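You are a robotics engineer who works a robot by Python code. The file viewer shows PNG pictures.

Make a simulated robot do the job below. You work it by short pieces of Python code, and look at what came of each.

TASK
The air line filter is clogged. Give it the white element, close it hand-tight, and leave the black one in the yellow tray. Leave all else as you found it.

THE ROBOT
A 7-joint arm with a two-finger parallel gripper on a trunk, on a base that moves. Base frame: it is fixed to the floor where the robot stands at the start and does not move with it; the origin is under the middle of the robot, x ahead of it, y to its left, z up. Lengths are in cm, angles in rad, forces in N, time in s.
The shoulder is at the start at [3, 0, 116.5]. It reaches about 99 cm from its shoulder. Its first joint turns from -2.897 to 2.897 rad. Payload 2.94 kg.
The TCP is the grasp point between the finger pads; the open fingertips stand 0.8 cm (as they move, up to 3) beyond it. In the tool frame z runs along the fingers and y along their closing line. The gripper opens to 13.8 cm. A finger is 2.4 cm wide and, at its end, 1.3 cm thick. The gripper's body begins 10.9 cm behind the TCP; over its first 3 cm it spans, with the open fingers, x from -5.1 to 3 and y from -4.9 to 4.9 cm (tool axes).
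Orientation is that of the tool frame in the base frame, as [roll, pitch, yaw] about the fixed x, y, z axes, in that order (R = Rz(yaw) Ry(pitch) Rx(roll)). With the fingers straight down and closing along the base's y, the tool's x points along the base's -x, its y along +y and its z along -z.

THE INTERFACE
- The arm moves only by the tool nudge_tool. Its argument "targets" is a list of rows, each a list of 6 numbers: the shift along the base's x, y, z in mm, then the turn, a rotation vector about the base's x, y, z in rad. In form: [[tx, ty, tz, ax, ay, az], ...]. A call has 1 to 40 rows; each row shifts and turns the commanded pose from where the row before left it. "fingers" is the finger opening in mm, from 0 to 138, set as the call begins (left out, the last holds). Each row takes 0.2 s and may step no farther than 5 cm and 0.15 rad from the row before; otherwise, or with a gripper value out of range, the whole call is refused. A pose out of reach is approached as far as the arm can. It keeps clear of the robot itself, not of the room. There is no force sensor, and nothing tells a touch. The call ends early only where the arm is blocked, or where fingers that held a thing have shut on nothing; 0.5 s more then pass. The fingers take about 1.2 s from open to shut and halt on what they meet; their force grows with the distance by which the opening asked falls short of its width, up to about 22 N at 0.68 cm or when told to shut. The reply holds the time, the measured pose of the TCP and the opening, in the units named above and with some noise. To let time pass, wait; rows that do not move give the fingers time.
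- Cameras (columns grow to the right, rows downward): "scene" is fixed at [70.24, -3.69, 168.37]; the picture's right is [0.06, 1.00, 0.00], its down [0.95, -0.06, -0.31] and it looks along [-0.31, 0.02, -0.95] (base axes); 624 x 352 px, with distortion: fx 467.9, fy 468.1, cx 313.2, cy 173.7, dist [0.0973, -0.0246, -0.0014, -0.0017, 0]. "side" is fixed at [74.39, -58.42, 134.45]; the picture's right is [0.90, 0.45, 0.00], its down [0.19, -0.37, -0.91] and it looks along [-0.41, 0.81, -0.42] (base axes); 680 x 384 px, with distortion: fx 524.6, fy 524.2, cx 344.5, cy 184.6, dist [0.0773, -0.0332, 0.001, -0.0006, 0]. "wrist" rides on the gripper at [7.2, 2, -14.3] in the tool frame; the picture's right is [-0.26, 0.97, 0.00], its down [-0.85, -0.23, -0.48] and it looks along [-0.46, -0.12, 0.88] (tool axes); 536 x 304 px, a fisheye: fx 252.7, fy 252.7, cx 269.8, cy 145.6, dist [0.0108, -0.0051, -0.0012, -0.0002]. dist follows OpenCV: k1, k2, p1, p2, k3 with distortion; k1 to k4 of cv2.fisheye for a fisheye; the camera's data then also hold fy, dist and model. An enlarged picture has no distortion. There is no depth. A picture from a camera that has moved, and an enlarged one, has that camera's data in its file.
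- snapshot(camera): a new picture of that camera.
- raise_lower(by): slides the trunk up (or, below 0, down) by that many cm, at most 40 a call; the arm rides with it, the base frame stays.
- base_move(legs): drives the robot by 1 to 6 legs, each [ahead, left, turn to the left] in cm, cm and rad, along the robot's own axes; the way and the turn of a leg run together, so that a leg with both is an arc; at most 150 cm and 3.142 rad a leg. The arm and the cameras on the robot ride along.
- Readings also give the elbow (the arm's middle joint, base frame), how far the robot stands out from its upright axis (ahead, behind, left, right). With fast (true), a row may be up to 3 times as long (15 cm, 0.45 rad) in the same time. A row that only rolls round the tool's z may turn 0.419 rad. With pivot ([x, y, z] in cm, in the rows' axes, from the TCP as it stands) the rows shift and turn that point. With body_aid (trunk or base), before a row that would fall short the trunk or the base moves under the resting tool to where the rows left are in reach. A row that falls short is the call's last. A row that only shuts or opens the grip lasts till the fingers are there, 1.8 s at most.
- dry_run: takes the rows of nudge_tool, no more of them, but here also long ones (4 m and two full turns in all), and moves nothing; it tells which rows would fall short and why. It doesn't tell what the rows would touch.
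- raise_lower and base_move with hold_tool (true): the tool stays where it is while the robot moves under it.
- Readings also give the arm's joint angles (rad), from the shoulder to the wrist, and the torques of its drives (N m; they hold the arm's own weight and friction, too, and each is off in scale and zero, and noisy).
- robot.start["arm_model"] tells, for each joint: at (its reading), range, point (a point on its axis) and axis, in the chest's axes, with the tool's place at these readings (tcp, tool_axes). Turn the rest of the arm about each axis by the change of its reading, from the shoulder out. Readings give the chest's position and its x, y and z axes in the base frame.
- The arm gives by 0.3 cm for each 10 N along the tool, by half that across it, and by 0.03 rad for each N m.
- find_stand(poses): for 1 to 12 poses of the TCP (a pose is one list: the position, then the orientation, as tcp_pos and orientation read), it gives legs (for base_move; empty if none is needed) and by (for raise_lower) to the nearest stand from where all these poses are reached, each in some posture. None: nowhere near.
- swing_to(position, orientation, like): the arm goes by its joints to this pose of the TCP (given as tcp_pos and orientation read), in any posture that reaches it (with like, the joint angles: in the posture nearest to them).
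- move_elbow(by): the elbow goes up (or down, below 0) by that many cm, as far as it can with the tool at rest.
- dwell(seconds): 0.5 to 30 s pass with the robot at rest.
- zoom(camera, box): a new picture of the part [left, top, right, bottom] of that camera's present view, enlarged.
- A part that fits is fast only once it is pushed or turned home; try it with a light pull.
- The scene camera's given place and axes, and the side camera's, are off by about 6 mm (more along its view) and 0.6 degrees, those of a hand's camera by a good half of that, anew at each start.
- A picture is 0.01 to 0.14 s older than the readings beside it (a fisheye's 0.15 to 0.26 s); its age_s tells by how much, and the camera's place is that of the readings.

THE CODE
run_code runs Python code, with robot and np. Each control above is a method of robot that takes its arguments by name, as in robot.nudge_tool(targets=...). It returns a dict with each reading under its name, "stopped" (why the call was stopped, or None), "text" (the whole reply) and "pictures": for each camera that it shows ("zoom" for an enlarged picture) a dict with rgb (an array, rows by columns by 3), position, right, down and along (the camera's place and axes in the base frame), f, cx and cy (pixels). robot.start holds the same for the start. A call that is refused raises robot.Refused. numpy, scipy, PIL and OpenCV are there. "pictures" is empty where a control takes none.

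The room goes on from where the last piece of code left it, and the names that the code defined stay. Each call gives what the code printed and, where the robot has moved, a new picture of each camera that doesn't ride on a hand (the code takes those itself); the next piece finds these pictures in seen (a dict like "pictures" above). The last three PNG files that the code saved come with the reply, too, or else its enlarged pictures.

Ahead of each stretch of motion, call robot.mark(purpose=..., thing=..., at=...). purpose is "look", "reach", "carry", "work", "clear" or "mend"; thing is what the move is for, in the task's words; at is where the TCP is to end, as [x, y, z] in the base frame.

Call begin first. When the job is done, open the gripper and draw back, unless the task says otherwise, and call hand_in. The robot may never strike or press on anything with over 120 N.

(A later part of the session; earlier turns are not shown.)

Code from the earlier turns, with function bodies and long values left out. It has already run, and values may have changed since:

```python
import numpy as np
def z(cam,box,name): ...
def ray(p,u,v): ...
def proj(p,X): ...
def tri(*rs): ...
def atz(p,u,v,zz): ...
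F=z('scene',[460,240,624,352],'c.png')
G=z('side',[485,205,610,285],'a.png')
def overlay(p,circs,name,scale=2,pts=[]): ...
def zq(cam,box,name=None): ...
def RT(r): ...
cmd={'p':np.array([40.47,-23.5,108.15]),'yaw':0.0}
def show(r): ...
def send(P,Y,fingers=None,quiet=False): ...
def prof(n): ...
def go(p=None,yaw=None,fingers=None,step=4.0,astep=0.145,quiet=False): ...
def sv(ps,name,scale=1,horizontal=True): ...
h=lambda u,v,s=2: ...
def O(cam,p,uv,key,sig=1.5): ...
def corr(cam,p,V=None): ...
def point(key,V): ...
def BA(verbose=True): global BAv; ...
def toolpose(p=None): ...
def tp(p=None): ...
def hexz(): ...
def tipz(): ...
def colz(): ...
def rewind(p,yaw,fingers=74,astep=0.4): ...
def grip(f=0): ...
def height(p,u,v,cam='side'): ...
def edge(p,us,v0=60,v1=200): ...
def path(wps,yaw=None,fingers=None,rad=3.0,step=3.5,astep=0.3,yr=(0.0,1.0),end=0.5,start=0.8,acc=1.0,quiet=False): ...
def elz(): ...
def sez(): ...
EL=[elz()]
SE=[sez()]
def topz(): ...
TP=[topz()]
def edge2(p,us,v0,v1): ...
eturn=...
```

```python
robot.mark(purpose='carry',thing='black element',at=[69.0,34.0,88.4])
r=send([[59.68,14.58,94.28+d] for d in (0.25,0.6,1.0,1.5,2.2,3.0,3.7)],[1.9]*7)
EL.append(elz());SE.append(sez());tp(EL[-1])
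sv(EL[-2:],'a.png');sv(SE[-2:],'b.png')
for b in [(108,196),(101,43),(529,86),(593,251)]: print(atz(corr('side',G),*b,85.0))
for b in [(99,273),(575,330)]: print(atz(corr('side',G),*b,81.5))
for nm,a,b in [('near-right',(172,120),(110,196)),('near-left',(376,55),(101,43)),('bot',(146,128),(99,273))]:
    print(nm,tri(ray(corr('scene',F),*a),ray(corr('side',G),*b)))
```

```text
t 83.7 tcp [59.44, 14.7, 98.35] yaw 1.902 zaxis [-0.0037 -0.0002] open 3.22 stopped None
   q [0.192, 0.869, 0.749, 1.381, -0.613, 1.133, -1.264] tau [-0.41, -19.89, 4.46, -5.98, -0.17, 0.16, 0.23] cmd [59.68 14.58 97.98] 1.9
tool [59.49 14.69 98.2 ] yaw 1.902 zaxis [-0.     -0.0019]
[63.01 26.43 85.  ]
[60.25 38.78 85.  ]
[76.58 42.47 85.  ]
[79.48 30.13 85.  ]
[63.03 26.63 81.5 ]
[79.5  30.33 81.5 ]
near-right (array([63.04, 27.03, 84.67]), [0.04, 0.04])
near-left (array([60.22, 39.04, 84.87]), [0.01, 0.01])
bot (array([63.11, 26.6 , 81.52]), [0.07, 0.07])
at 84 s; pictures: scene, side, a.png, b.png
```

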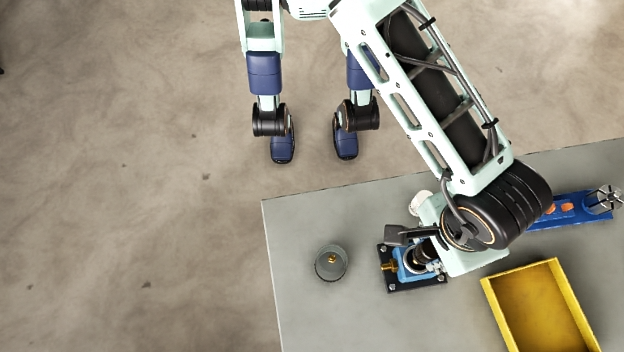

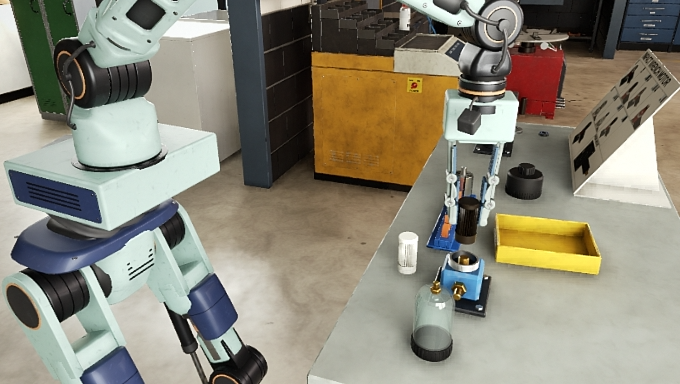

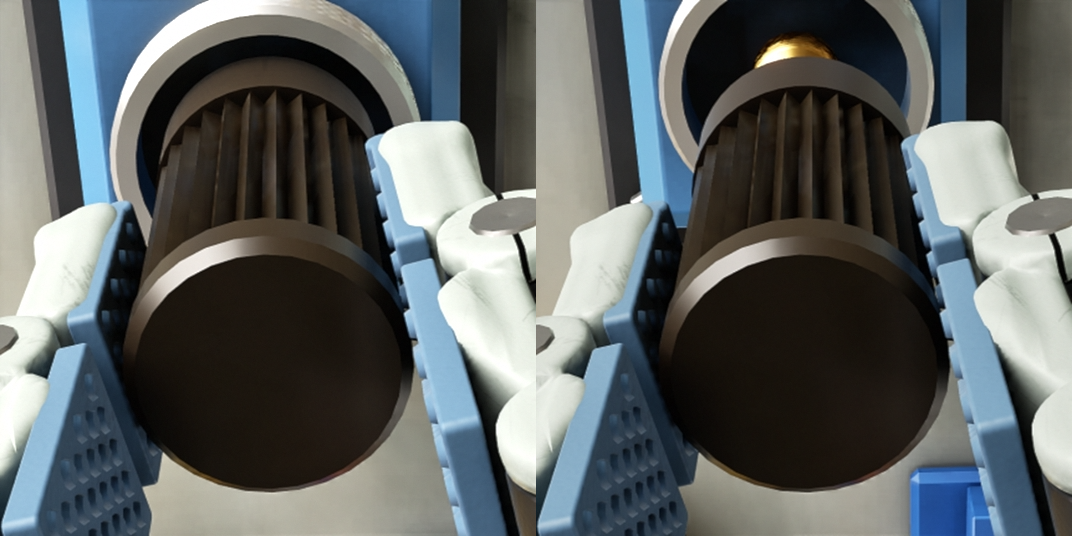

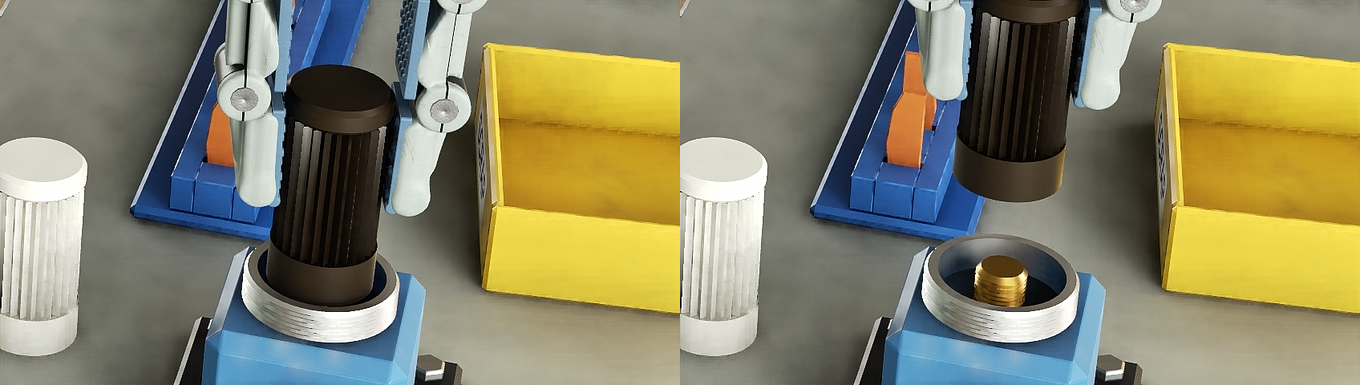

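```python
def dry(wps,yaws):
    rows=[];p=cmd['p'].copy();y=cmd['yaw']
    for a,b in zip(wps,yaws):
        rows.append([*map(float,(np.array(a)-p)*10),0,0,float(b-y)]);p=np.array(a,float);y=b
    return robot.dry_run(targets=rows)['text']
for xy in ([68,34.2],[67,32],[66.5,31],[65.3,31.3],[64.8,33.4]):
    print(xy,round(np.hypot(xy[0]-3,xy[1]),1),dry([[*xy,97],[*xy,88.2]],[1.8,1.8]))
P=np.array(robot.start['arm_model']['point']);print(np.linalg.norm(P[3]-P[1]),np.linalg.norm(P[5]-P[3]))
ST=zq('side',[445,245,485,275]);sv([ST],'a.png',2)
```

```text
[68, 34.2] 73.4 would fall short: row 1, 2 (row 1: the arm is stretched; short by 3.1 cm and 0.017 rad; no clear posture reaches the last pose from here; it does with the base 10.0 cm ahead and 0.0 to the left; it does with the tool turned by [0.122, -0.506, 0.0] rad about the base axes; with body_aid the robot looks for a place from which the rows are in reach)
[67, 32] 71.6 would fall short: row 1 (row 1: the arm is stretched; short by 0.8 cm and 0.0 rad; another posture of the arm reaches the last pose; with body_aid the robot looks for a place from which the rows are in reach)
[66.5, 31] 70.7 every row is in reach
[65.3, 31.3] 69.7 every row is in reach
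[64.8, 33.4] 70.2 every row is in reach
36.165841618853555 35.16745512544232
at 84 s; pictures: scene, side, a.png
```

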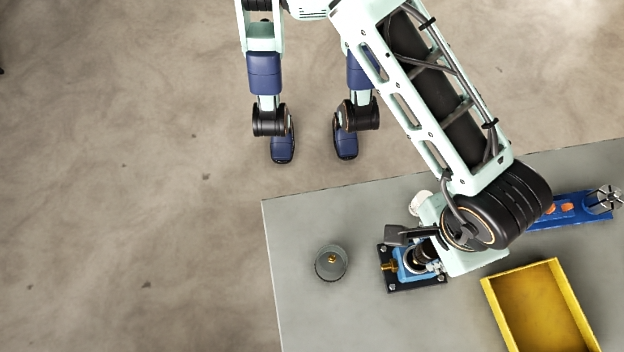

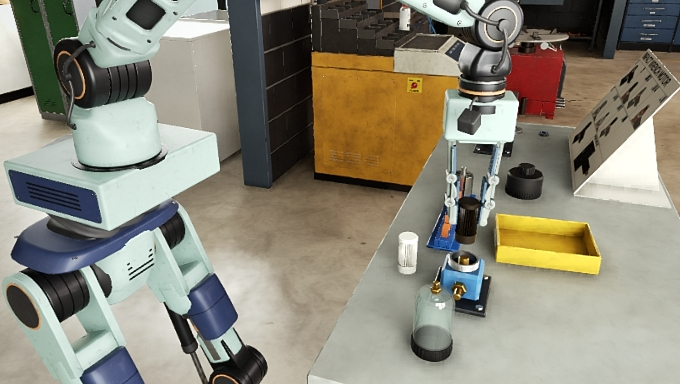

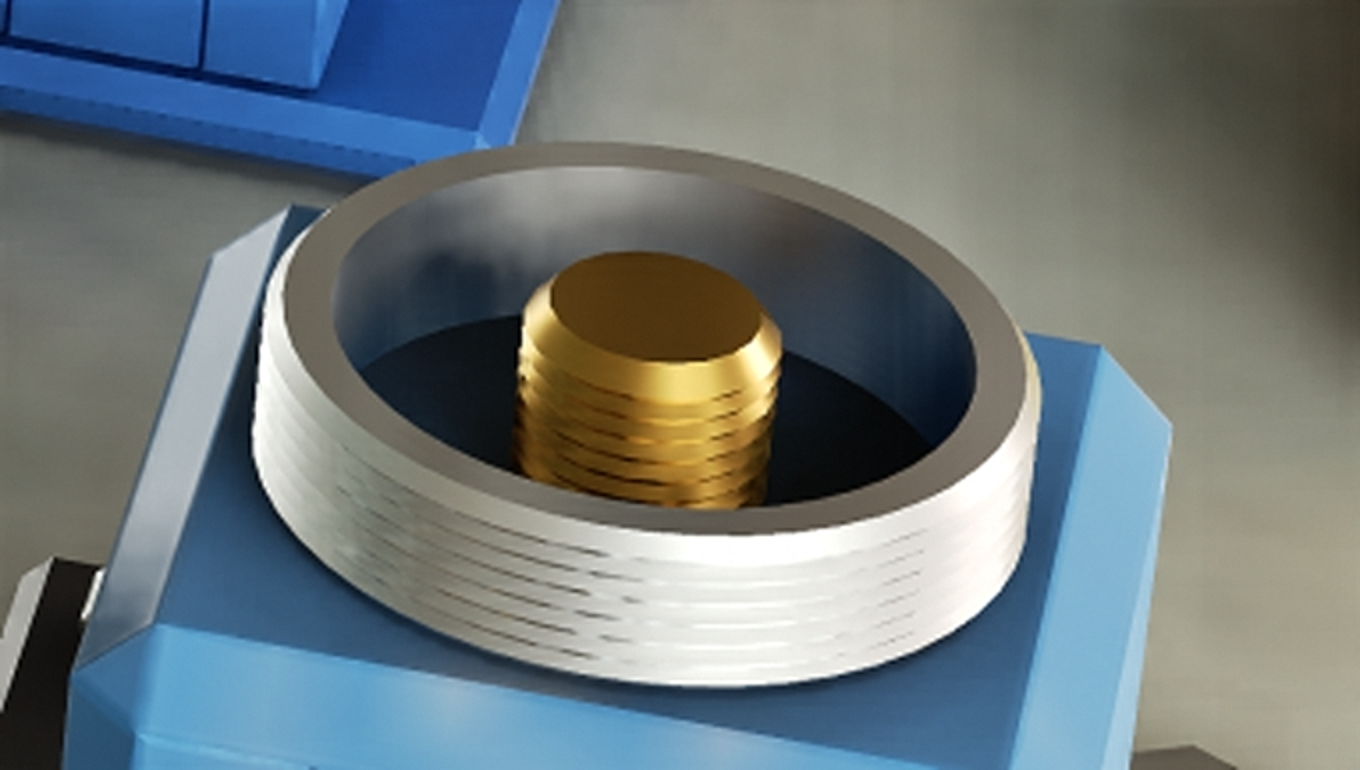

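```python
print(dry([[65,32.3,94.5],[65,32.3,88.2]],[3.3,3.3]))
print('stud',height(ST,*h(657,306)),'neck',height(ST,*h(655,337)))
robot.mark(purpose='carry',thing='black element',at=[65.0,32.3,88.3])
r=path([[65,32.3,95.0],[65,32.3,88.15]],yaw=3.25,yr=(0.0,0.92),rad=2.5,end=0.3,astep=0.145)
EL.append(elz());tp(EL[-1])
sv(EL[-2:],'a.png')
T1=zq('side',[480,170,560,270]);sv([T1],'b.png',2)
```

```text
every row is in reach
stud [59.648 14.644 88.376] neck [59.655 14.646 88.148]
t 86.8 tcp [64.9, 32.31, 88.47] yaw -3.034 zaxis [0.0007 0.0027] open 3.22 stopped None
   q [-0.257, 1.377, 0.833, 0.616, -0.838, 1.34, -2.538] tau [-0.39, -24.91, 2.58, -4.69, -0.08, -0.09, 0.23] cmd [65.   32.3  88.15] 3.25
tool [64.81 32.26 88.41] yaw -3.035 zaxis [0.0042 0.0032]
at 87 s; pictures: scene, side, a.png, b.png
```

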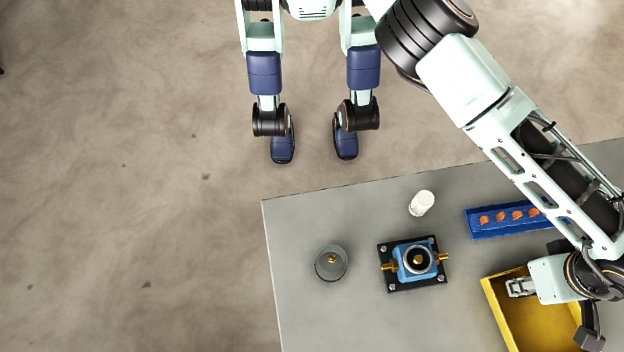

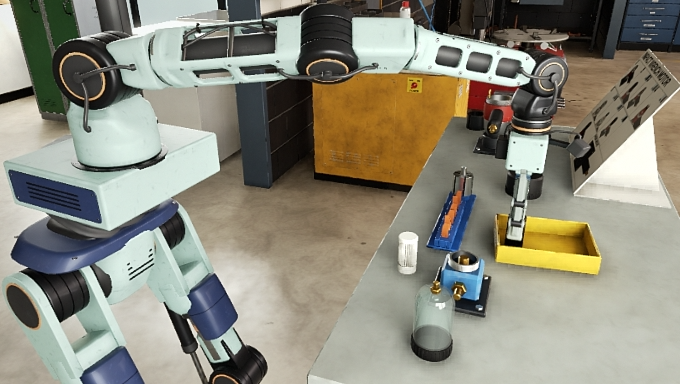

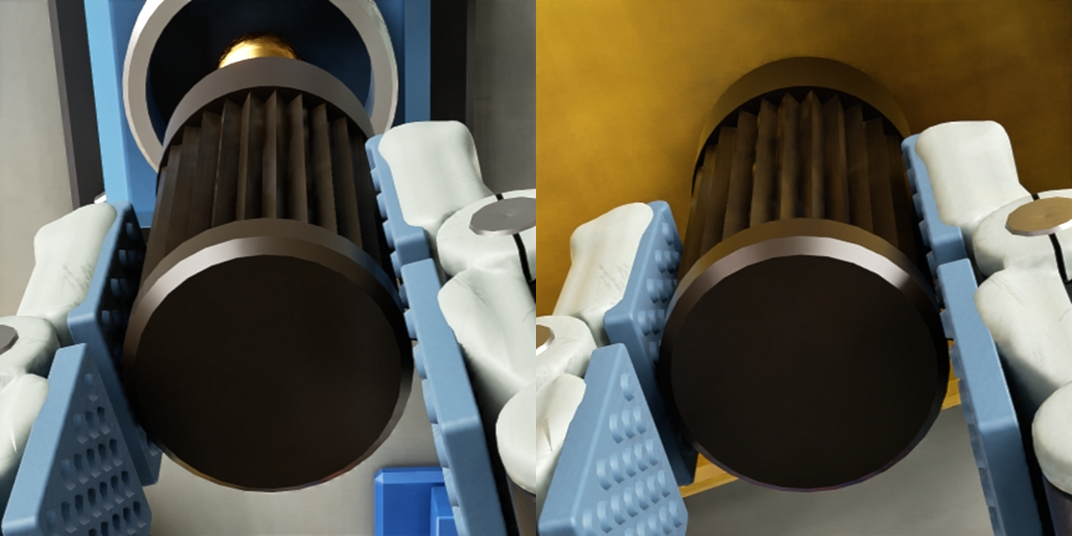

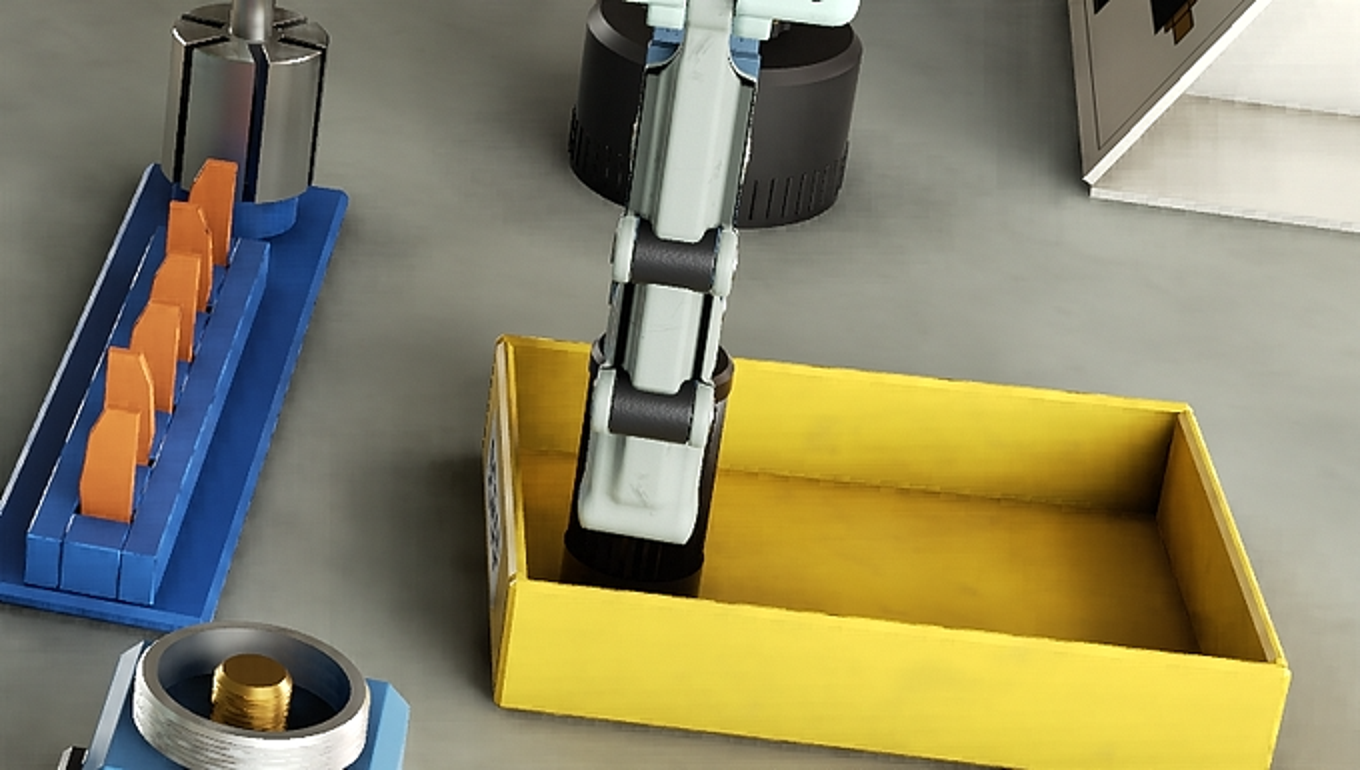

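```python
robot.mark(purpose='clear',thing='black element',at=[65,32.3,95])
r=grip(54)
robot.mark(purpose='reach',thing='white element',at=[49.28,17.25,88.1])
r=path([[65,32.3,95.0],[49.33,17.24,95.0],[49.33,17.24,87.85]],yaw=3.45,yr=(0.2,0.8),rad=3.0,end=0.4,astep=0.145)
W8=elz();t8=tp(W8);r8=r
sv([W8],'a.png',2)
S9=zq('side',[375,190,445,285]);sv([S9],'b.png',2)
```

```text
t 87.6 tcp [64.86, 32.24, 88.29] yaw -3.026 zaxis [0.0024 0.0049] open 5.45 stopped None
   q [-0.257, 1.375, 0.833, 0.618, -0.84, 1.34, -2.545] tau [-0.38, -25.82, 3.33, -5.43, -0.08, -0.03, 0.23] cmd [65.   32.3  88.15] 3.25
t 90.6 tcp [49.13, 17.27, 88.02] yaw -2.834 zaxis [0.0005 0.0018] open 5.45 stopped None
   q [0.3, 0.956, 0.908, 1.808, -0.97, 0.894, -2.375] tau [-0.32, -17.48, 5.58, -4.1, -0.14, -0.06, 0.27] cmd [49.33 17.24 87.85] 3.45
tool [49.25 17.23 87.96] yaw -2.833 zaxis [0.0028 0.0007]
at 91 s; pictures: scene, side, a.png, b.png
```

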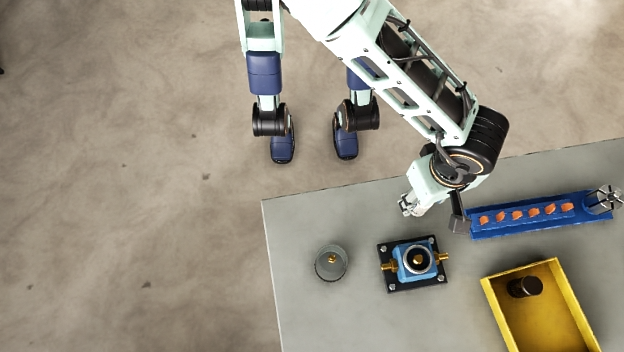

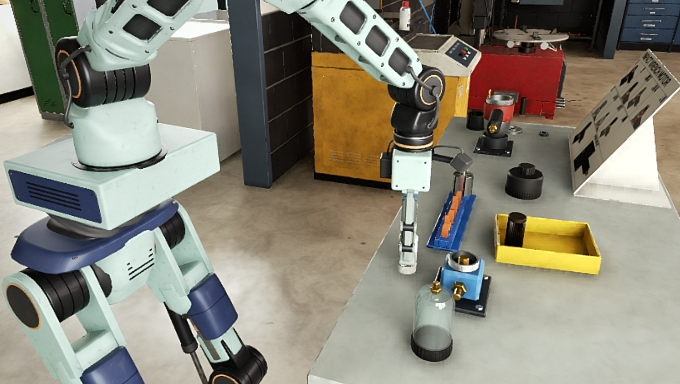

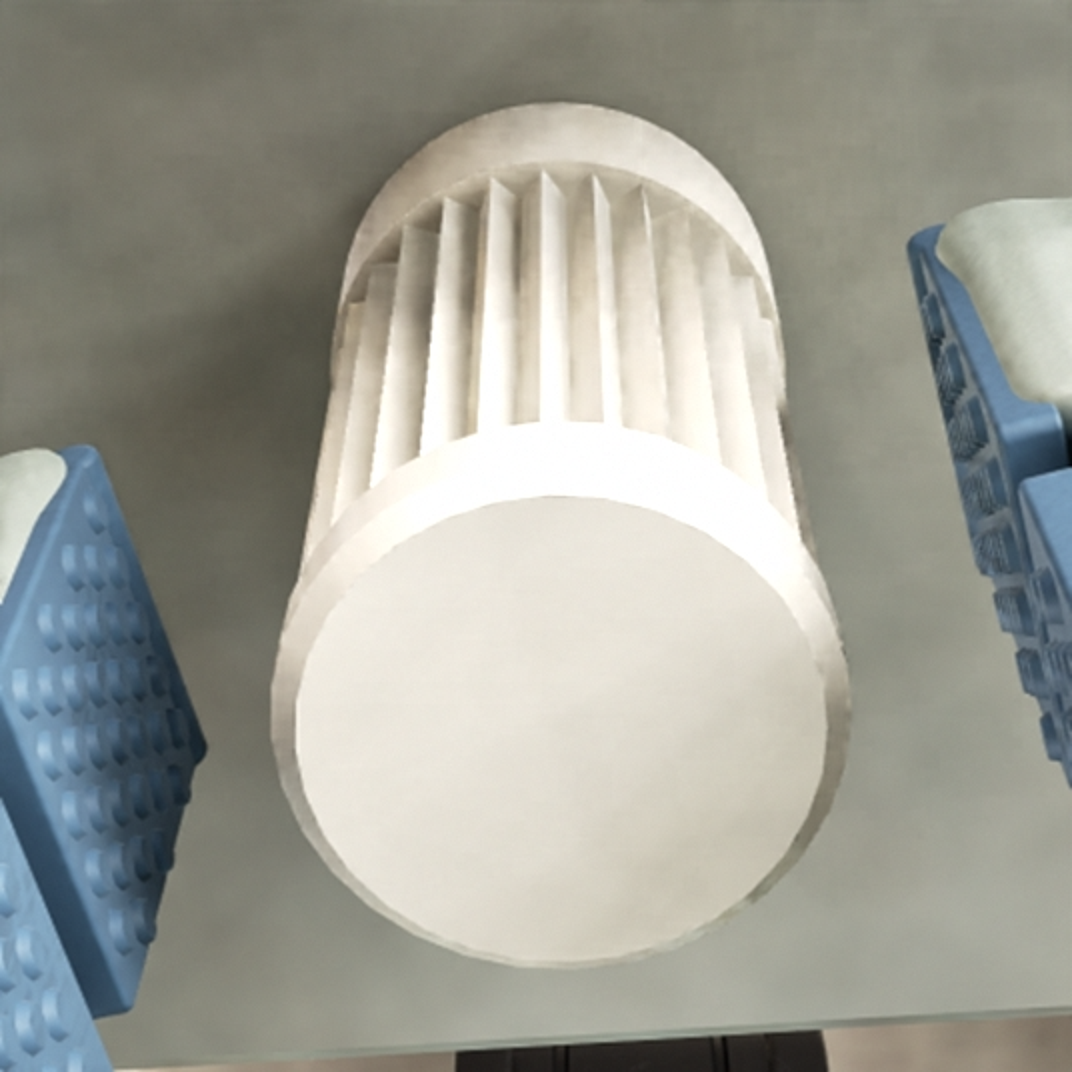

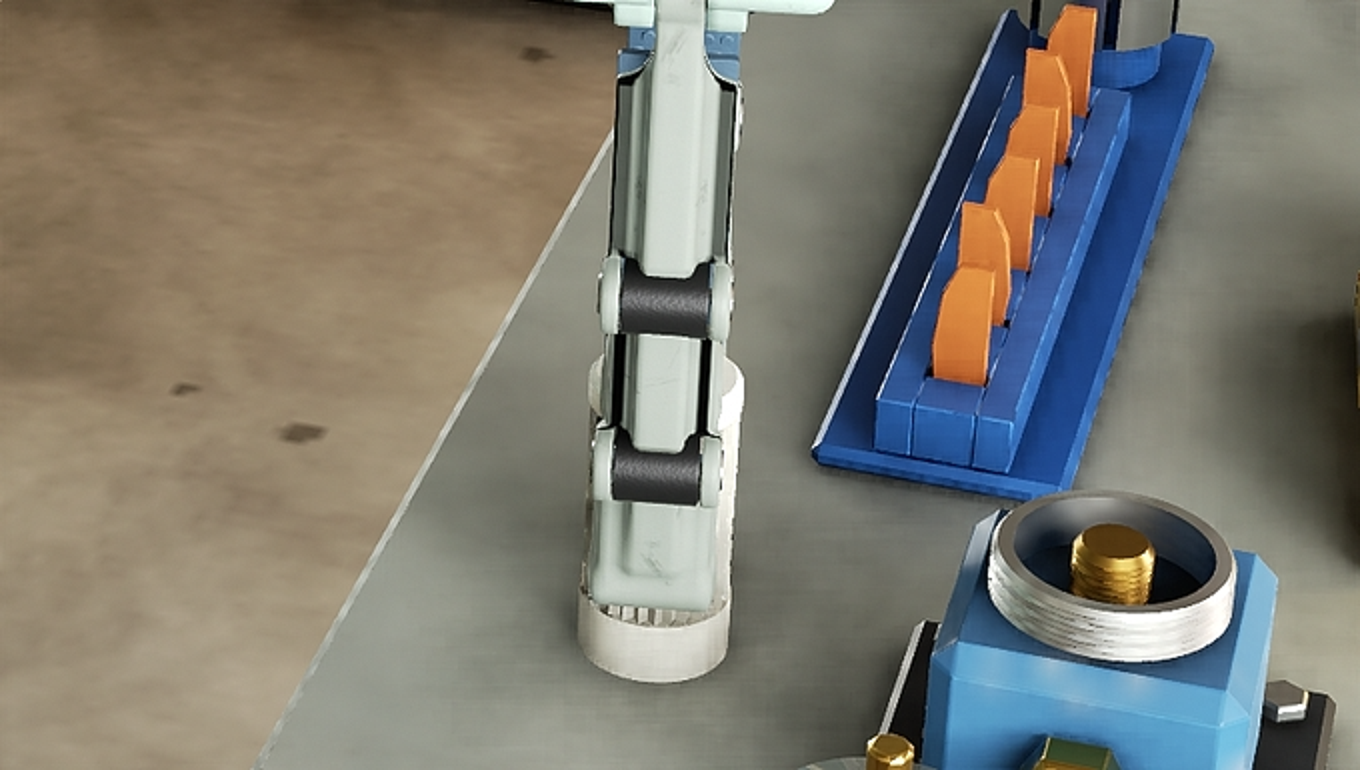

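```python
r=send([[49.43,17.14,87.88]],[3.45],fingers=0)
if r['opening']>3.6: r=grip()
EL.append(elz());tp(EL[-1]);Wg=EL[-1]
assert 3.0<r['opening']<3.5
robot.mark(purpose='carry',thing='white element',at=[59.65,14.63,94.1])
r=path([[49.43,17.14,97.0],[59.7,14.6,97.0],[59.7,14.6,95.4]],yaw=3.62,yr=(0.2,0.8),rad=2.5,end=0.4,step=3,astep=0.145)
EL.append(elz());tp(EL[-1])
sv(EL[-2:],'a.png')
S10=zq('side',[440,225,490,275]);
x,y=BAv['c']
overlay(corr('side',S10),[(x,y,88.376,.65),(x,y,89.1,1.65)],'b.png')
S11=zq('scene',[390,230,450,280]);
overlay(corr('scene',S11),[(x,y,88.15,2.3),(x,y,89.1,1.65)],'c.png')
```

```text
t 91.4 tcp [49.35, 17.17, 88.08] yaw -2.836 zaxis [-0.0001  0.0037] open 3.26 stopped None
   q [0.304, 0.956, 0.908, 1.806, -0.969, 0.895, -2.381] tau [0.24, -17.51, 5.7, -3.86, -0.08, -0.04, 0.25] cmd [49.43 17.14 87.88] 3.45
tool [49.31 17.16 88.11] yaw -2.834 zaxis [0.0046 0.0024]
t 94.0 tcp [59.59, 14.57, 95.74] yaw -2.660 zaxis [-0.0029 -0.0009] open 3.26 stopped None
   q [0.314, 1.026, 1.004, 1.395, -0.883, 1.204, -2.841] tau [0.16, -20.51, 6.17, -4.66, 0.01, -0.06, 0.12] cmd [59.7 14.6 95.4] 3.62
tool [59.57 14.56 95.78] yaw -2.662 zaxis [-0.0021  0.0006]
at 94 s; pictures: scene, side, a.png, b.png, c.png
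```

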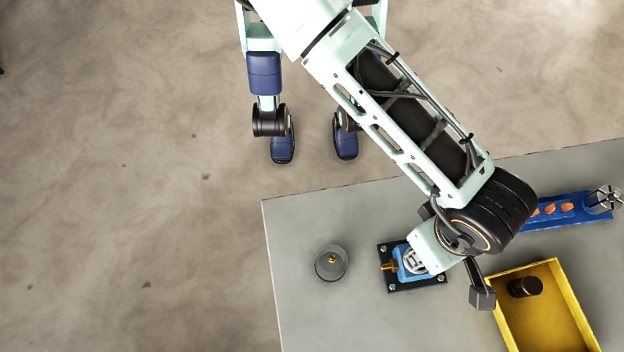

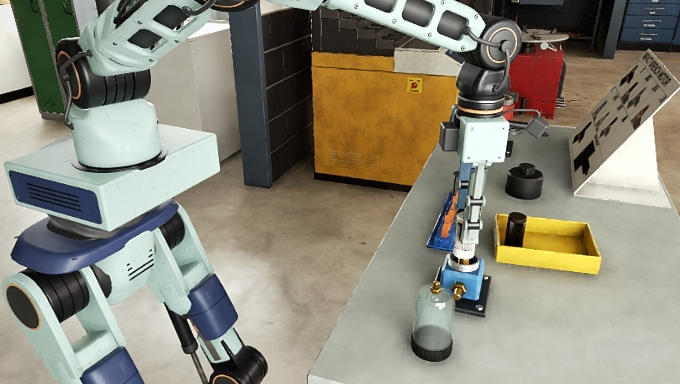

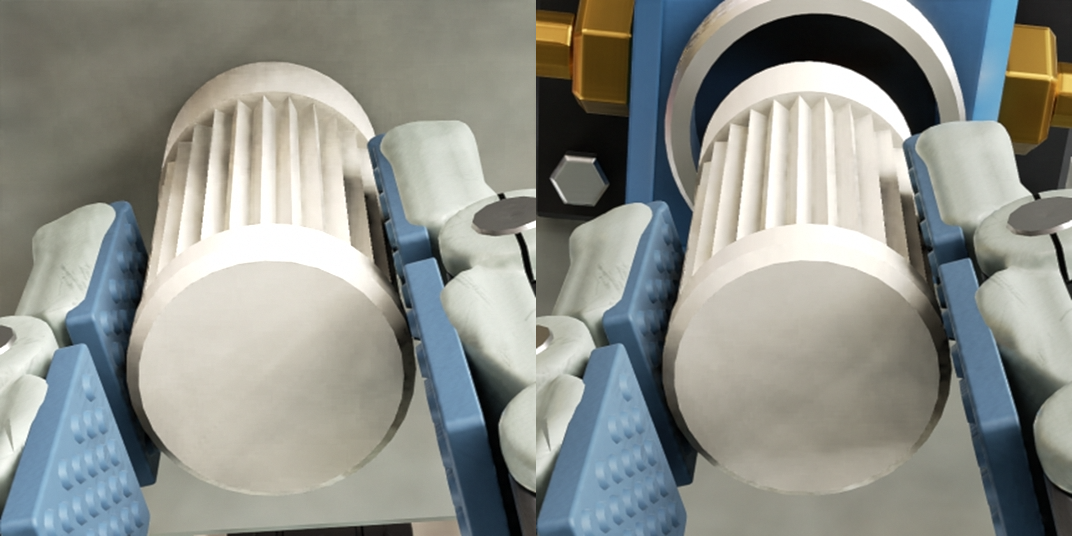

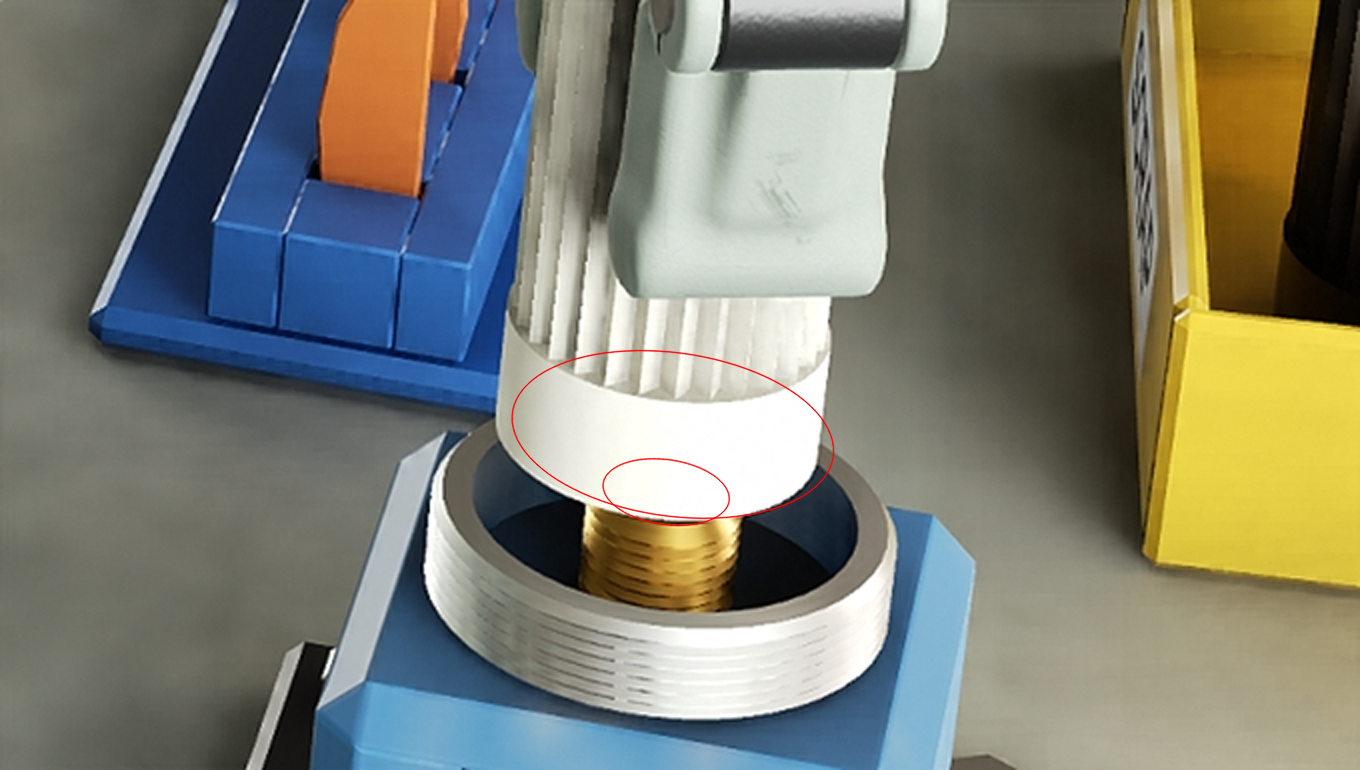

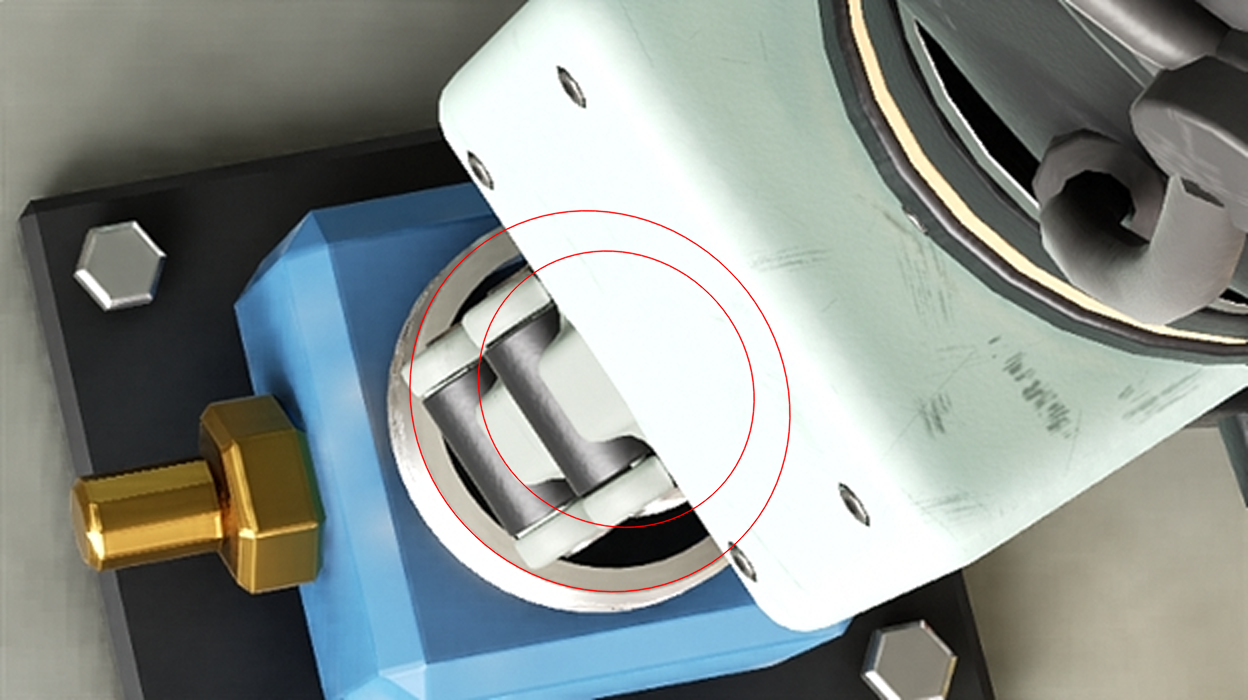

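```python
r=send([[59.84,14.55,95.1],[59.84,14.55,94.7],[59.84,14.55,94.3],[59.84,14.55,93.95],[59.84,14.55,93.7]],[3.62]*5)
EL.append(elz());tp(EL[-1]);SE.append(sez())
sv([EL[-10],EL[-1]],'a.png');sv([SE[-5],SE[-1]],'b.png')
```

```text
t 95.3 tcp [59.54, 14.55, 94.25] yaw -2.660 zaxis [-0.0029 -0.0009] open 3.26 stopped None
   q [0.307, 1.047, 0.986, 1.393, -0.895, 1.18, -2.838] tau [-0.41, -17.4, 4.8, -4.87, 0.03, -0.01, 0.19] cmd [59.84 14.55 93.7 ] 3.62
tool [59.88 14.46 94.26] yaw -2.660 zaxis [0.0004 0.0011]
at 95 s; pictures: scene, side, a.png, b.png
```

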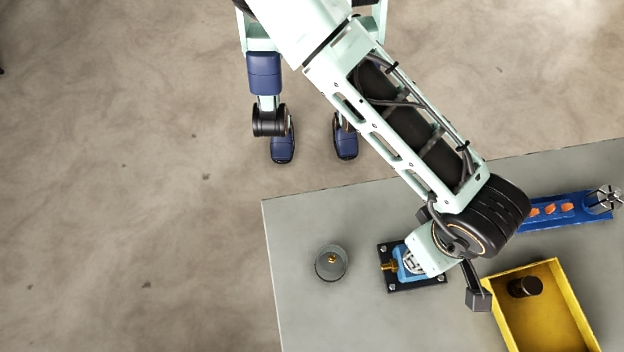

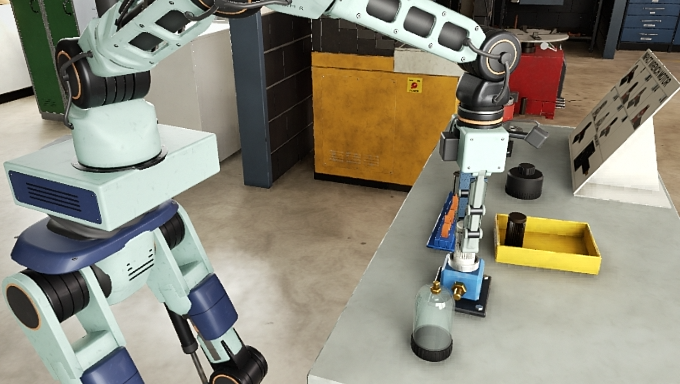

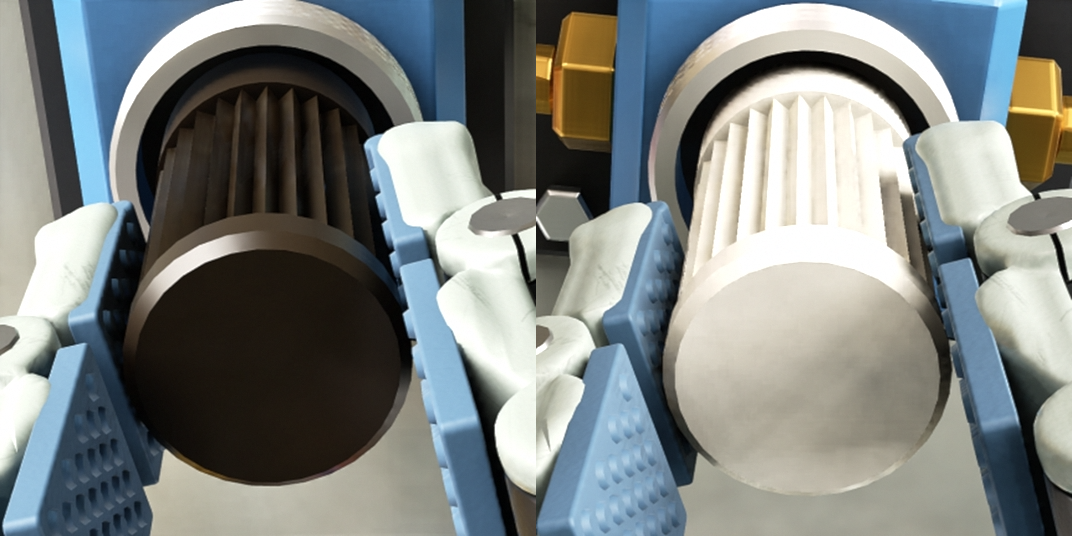

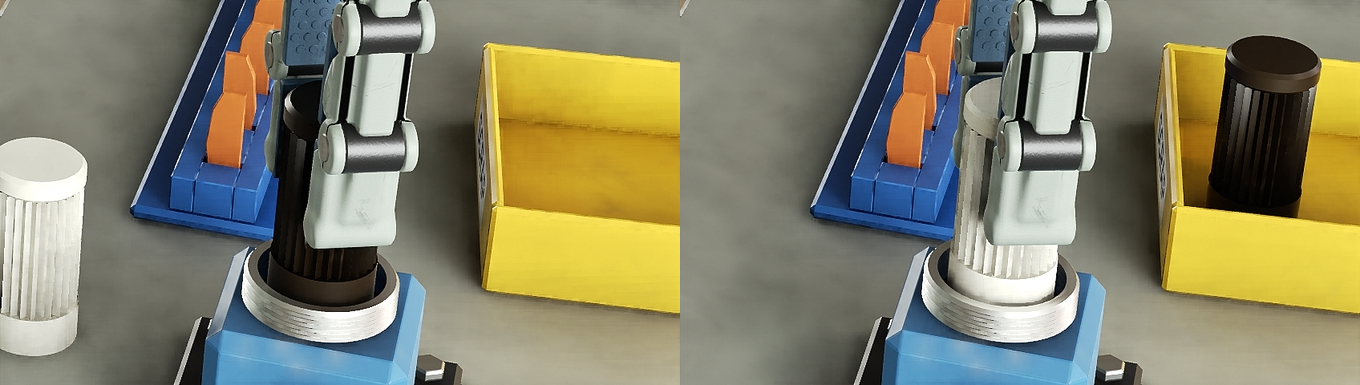

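```python
def edgeW(p,us=(300,315,330),v0=30,v1=125):
    q={'rgb':255-np.repeat(p['rgb'][:,:,:1],3,2)};return edge2(q,us,v0,v1)
robot.mark(purpose='work',thing='white element',at=[59.65,14.6,93.7])
wturn=0
for yy,p in ((1.9,[59.78,14.57,93.6]),(-1.2,[59.7,14.58,93.55])):
    y0=cmd['yaw'];r=go(p,yy,astep=0.33);wturn+=y0-yy
    EL.append(elz());SE.append(sez());TP.append(topz());tp(EL[-1]);print(wturn,edgeW(TP[-1]))
    if r['stopped']: break
sv(EL[-2:],'a.png');sv(TP[-2:],'b.png')
```

```text
t 97.2 tcp [59.51, 14.5, 94.21] yaw 1.910 zaxis [ 0.0028 -0.0001] open 3.26 stopped None
   q [0.166, 0.915, 0.689, 1.4, -0.621, 1.047, -1.267] tau [-0.77, -17.48, 2.84, -3.85, -0.11, -0.14, 0.22] cmd [59.78 14.57 93.6 ] 1.9
tool [59.81 14.6  94.13] yaw 1.909 zaxis [ 0.0024 -0.0004]
1.7200000000000002 [66.26 66.36 67.  ]
t 100.0 tcp [59.67, 14.57, 94.1] yaw -1.196 zaxis [-0.0002 -0.0011] open 3.26 stopped None
   q [-0.262, 0.798, -0.012, 1.401, 0.01, 0.942, 1.442] tau [-0.24, -18.8, -0.77, -5.23, 0.15, 0.45, 0.2] cmd [59.7  14.58 93.55] -1.2
tool [59.63 14.57 94.03] yaw -1.197 zaxis [-0.0003  0.0027]
4.82 [71.53 71.2  72.38]
at 100 s; pictures: scene, side, a.png, b.png
```

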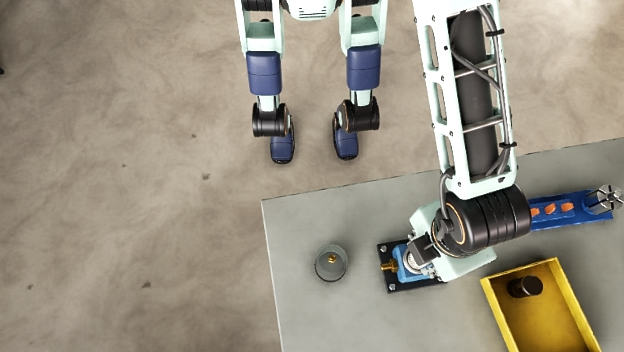

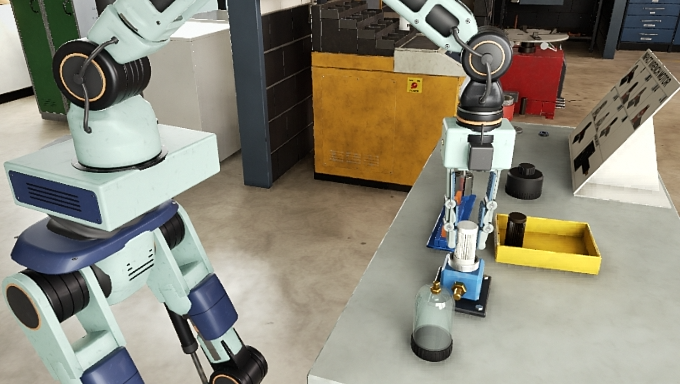

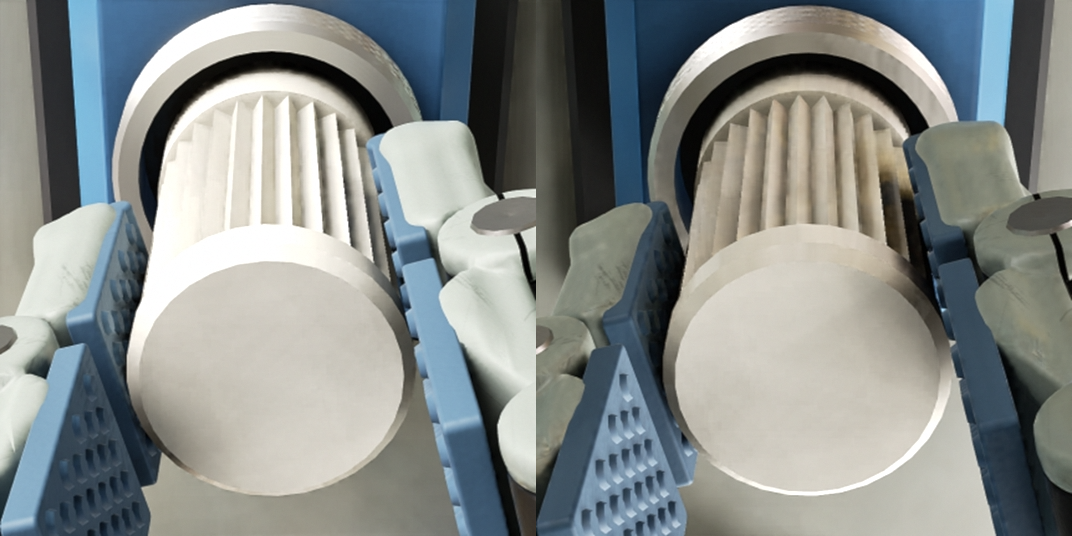

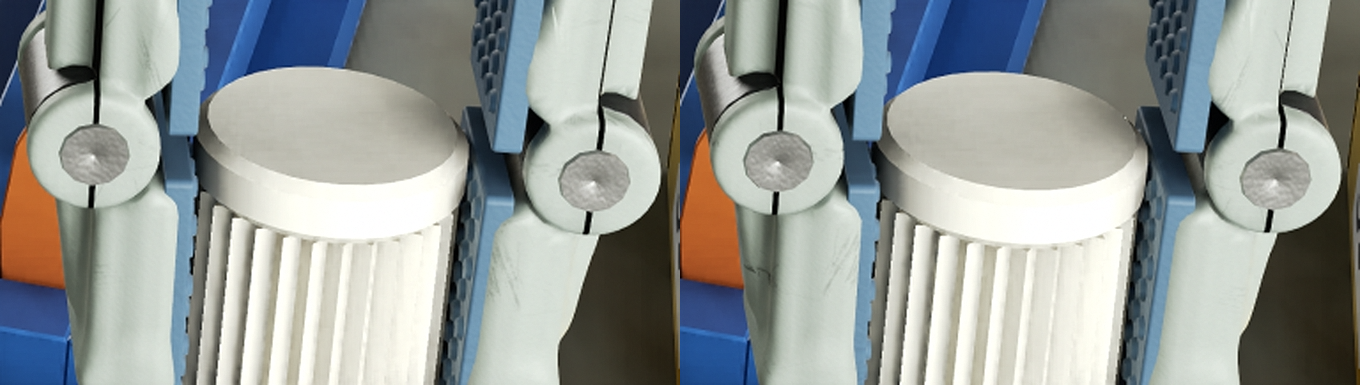

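```python
y0=cmd['yaw'];r=go([59.72,14.58,93.55],-2.85,astep=0.38);wturn+=y0+2.85
r=rewind([59.78,14.58,93.6],3.65,fingers=50)
r=grip()
EL.append(elz());tp(EL[-1])
y0=cmd['yaw'];r=go([59.72,14.58,93.42],-2.85,astep=0.38);wturn+=y0+2.85
EL.append(elz());TP.append(topz());tp(EL[-1]);print(wturn,edgeW(TP[-1]))
sv(EL[-2:],'a.png');sv(TP[-2:],'b.png')
```

```text
t 101.8 tcp [59.71, 14.54, 94.06] yaw -2.847 zaxis [0.0046 0.002 ] open 3.26 stopped None
   q [-0.492, 0.831, -0.38, 1.407, 0.342, 0.963, 2.876] tau [-0.46, -18.39, -2.72, -5.24, -0.25, 0.34, 0.18] cmd [59.72 14.58 93.55] -2.85
t 106.6 tcp [59.51, 14.45, 93.85] yaw -2.633 zaxis [ 0.0039 -0.0008] open 4.94 stopped None
   q [0.314, 1.051, 0.991, 1.41, -0.911, 1.169, -2.852] tau [-0.5, -19.48, 5.77, -4.75, 0.02, 0.1, 0.25] cmd [59.78 14.58 93.6 ] 3.65
t 107.4 tcp [59.53, 14.44, 93.85] yaw -2.633 zaxis [ 0.003  -0.0013] open 3.28 stopped None
   q [0.314, 1.051, 0.991, 1.41, -0.911, 1.169, -2.852] tau [-0.72, -20.11, 6.44, -4.16, 0.19, -0.06, 0.2] cmd [59.78 14.58 93.6 ] 3.65
tool [59.56 14.59 93.8 ] yaw -2.634 zaxis [ 0.0035 -0.0003]
t 111.6 tcp [59.57, 14.62, 93.71] yaw -2.847 zaxis [ 0.003  -0.0029] open 3.28 stopped None
   q [-0.489, 0.834, -0.372, 1.41, 0.332, 0.956, 2.885] tau [-0.99, -20.65, -2.85, -7.06, 0.33, 0.13, 0.22] cmd [59.72 14.58 93.42] -2.85
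tool [59.59 14.46 93.59] yaw -2.847 zaxis [ 0.0045 -0.0022]
12.97 [31.95 33.01 31.54]
at 112 s; pictures: scene, side, a.png, b.png
```

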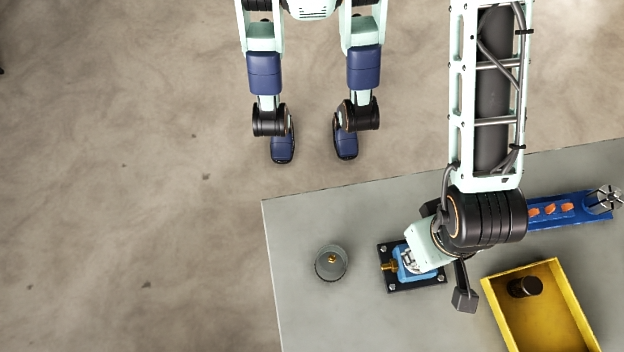

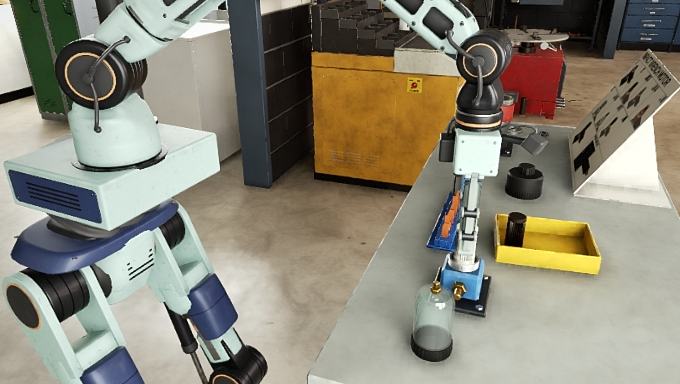

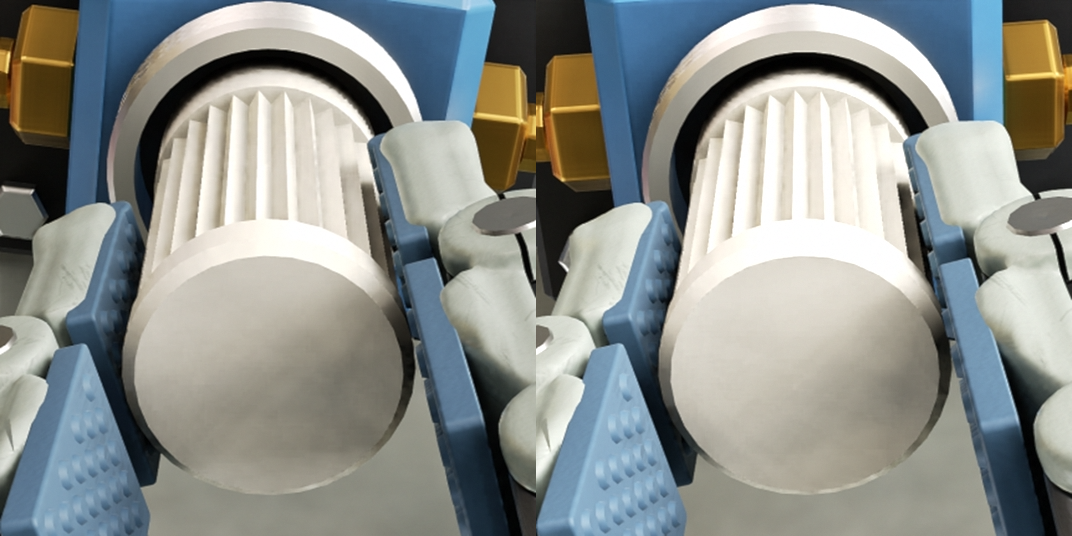

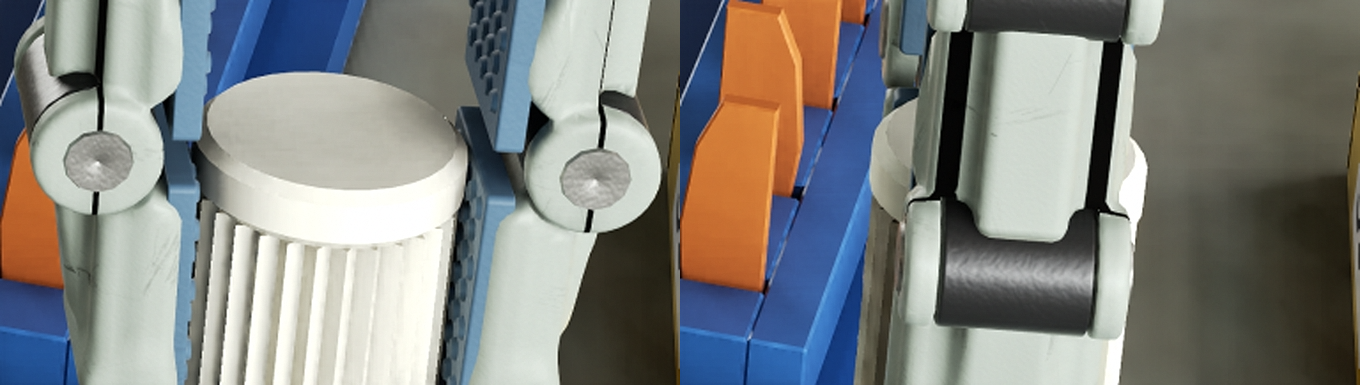

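```python
r=rewind([59.8,14.62,93.5],3.65,fingers=50)
r=grip()
EL.append(elz());tp(EL[-1])
y0=cmd['yaw'];r=go([59.74,14.6,93.3],-1.55,astep=0.38);wturn+=y0+1.55
EL.append(elz());TP.append(topz());tp(EL[-1]);print(wturn,edgeW(TP[-1]))
sv(EL[-2:],'a.png');sv([TP[0],TP[-1]],'b.png')
```

```text
t 116.4 tcp [59.58, 14.63, 93.69] yaw -2.629 zaxis [-0.0023 -0.002 ] open 4.96 stopped None
   q [0.318, 1.066, 1.011, 1.407, -0.932, 1.183, -2.845] tau [-0.29, -19.74, 6.35, -5.09, -0.07, -0.01, 0.23] cmd [59.8  14.62 93.5 ] 3.65
t 117.4 tcp [59.59, 14.61, 93.69] yaw -2.629 zaxis [-0.0013 -0.0037] open 3.25 stopped None
   q [0.318, 1.065, 1.009, 1.407, -0.932, 1.183, -2.845] tau [-0.64, -19.97, 7.01, -4.47, 0.31, -0.1, 0.22] cmd [59.8  14.62 93.5 ] 3.65
tool [59.52 14.62 93.67] yaw -2.630 zaxis [ 0.0019 -0.0025]
t 121.0 tcp [59.53, 14.5, 93.48] yaw -1.557 zaxis [0.0056 0.0001] open 3.25 stopped None
   q [-0.305, 0.805, -0.086, 1.412, 0.077, 0.923, 1.756] tau [-1.52, -20.64, -0.25, -6.87, 0.57, 0.87, 0.2] cmd [59.74 14.6  93.3 ] -1.55
tool [59.62 14.39 93.57] yaw -1.557 zaxis [0.005  0.0017]
18.17 [93.61 93.64 95.25]
at 121 s; pictures: scene, side, a.png, b.png
```

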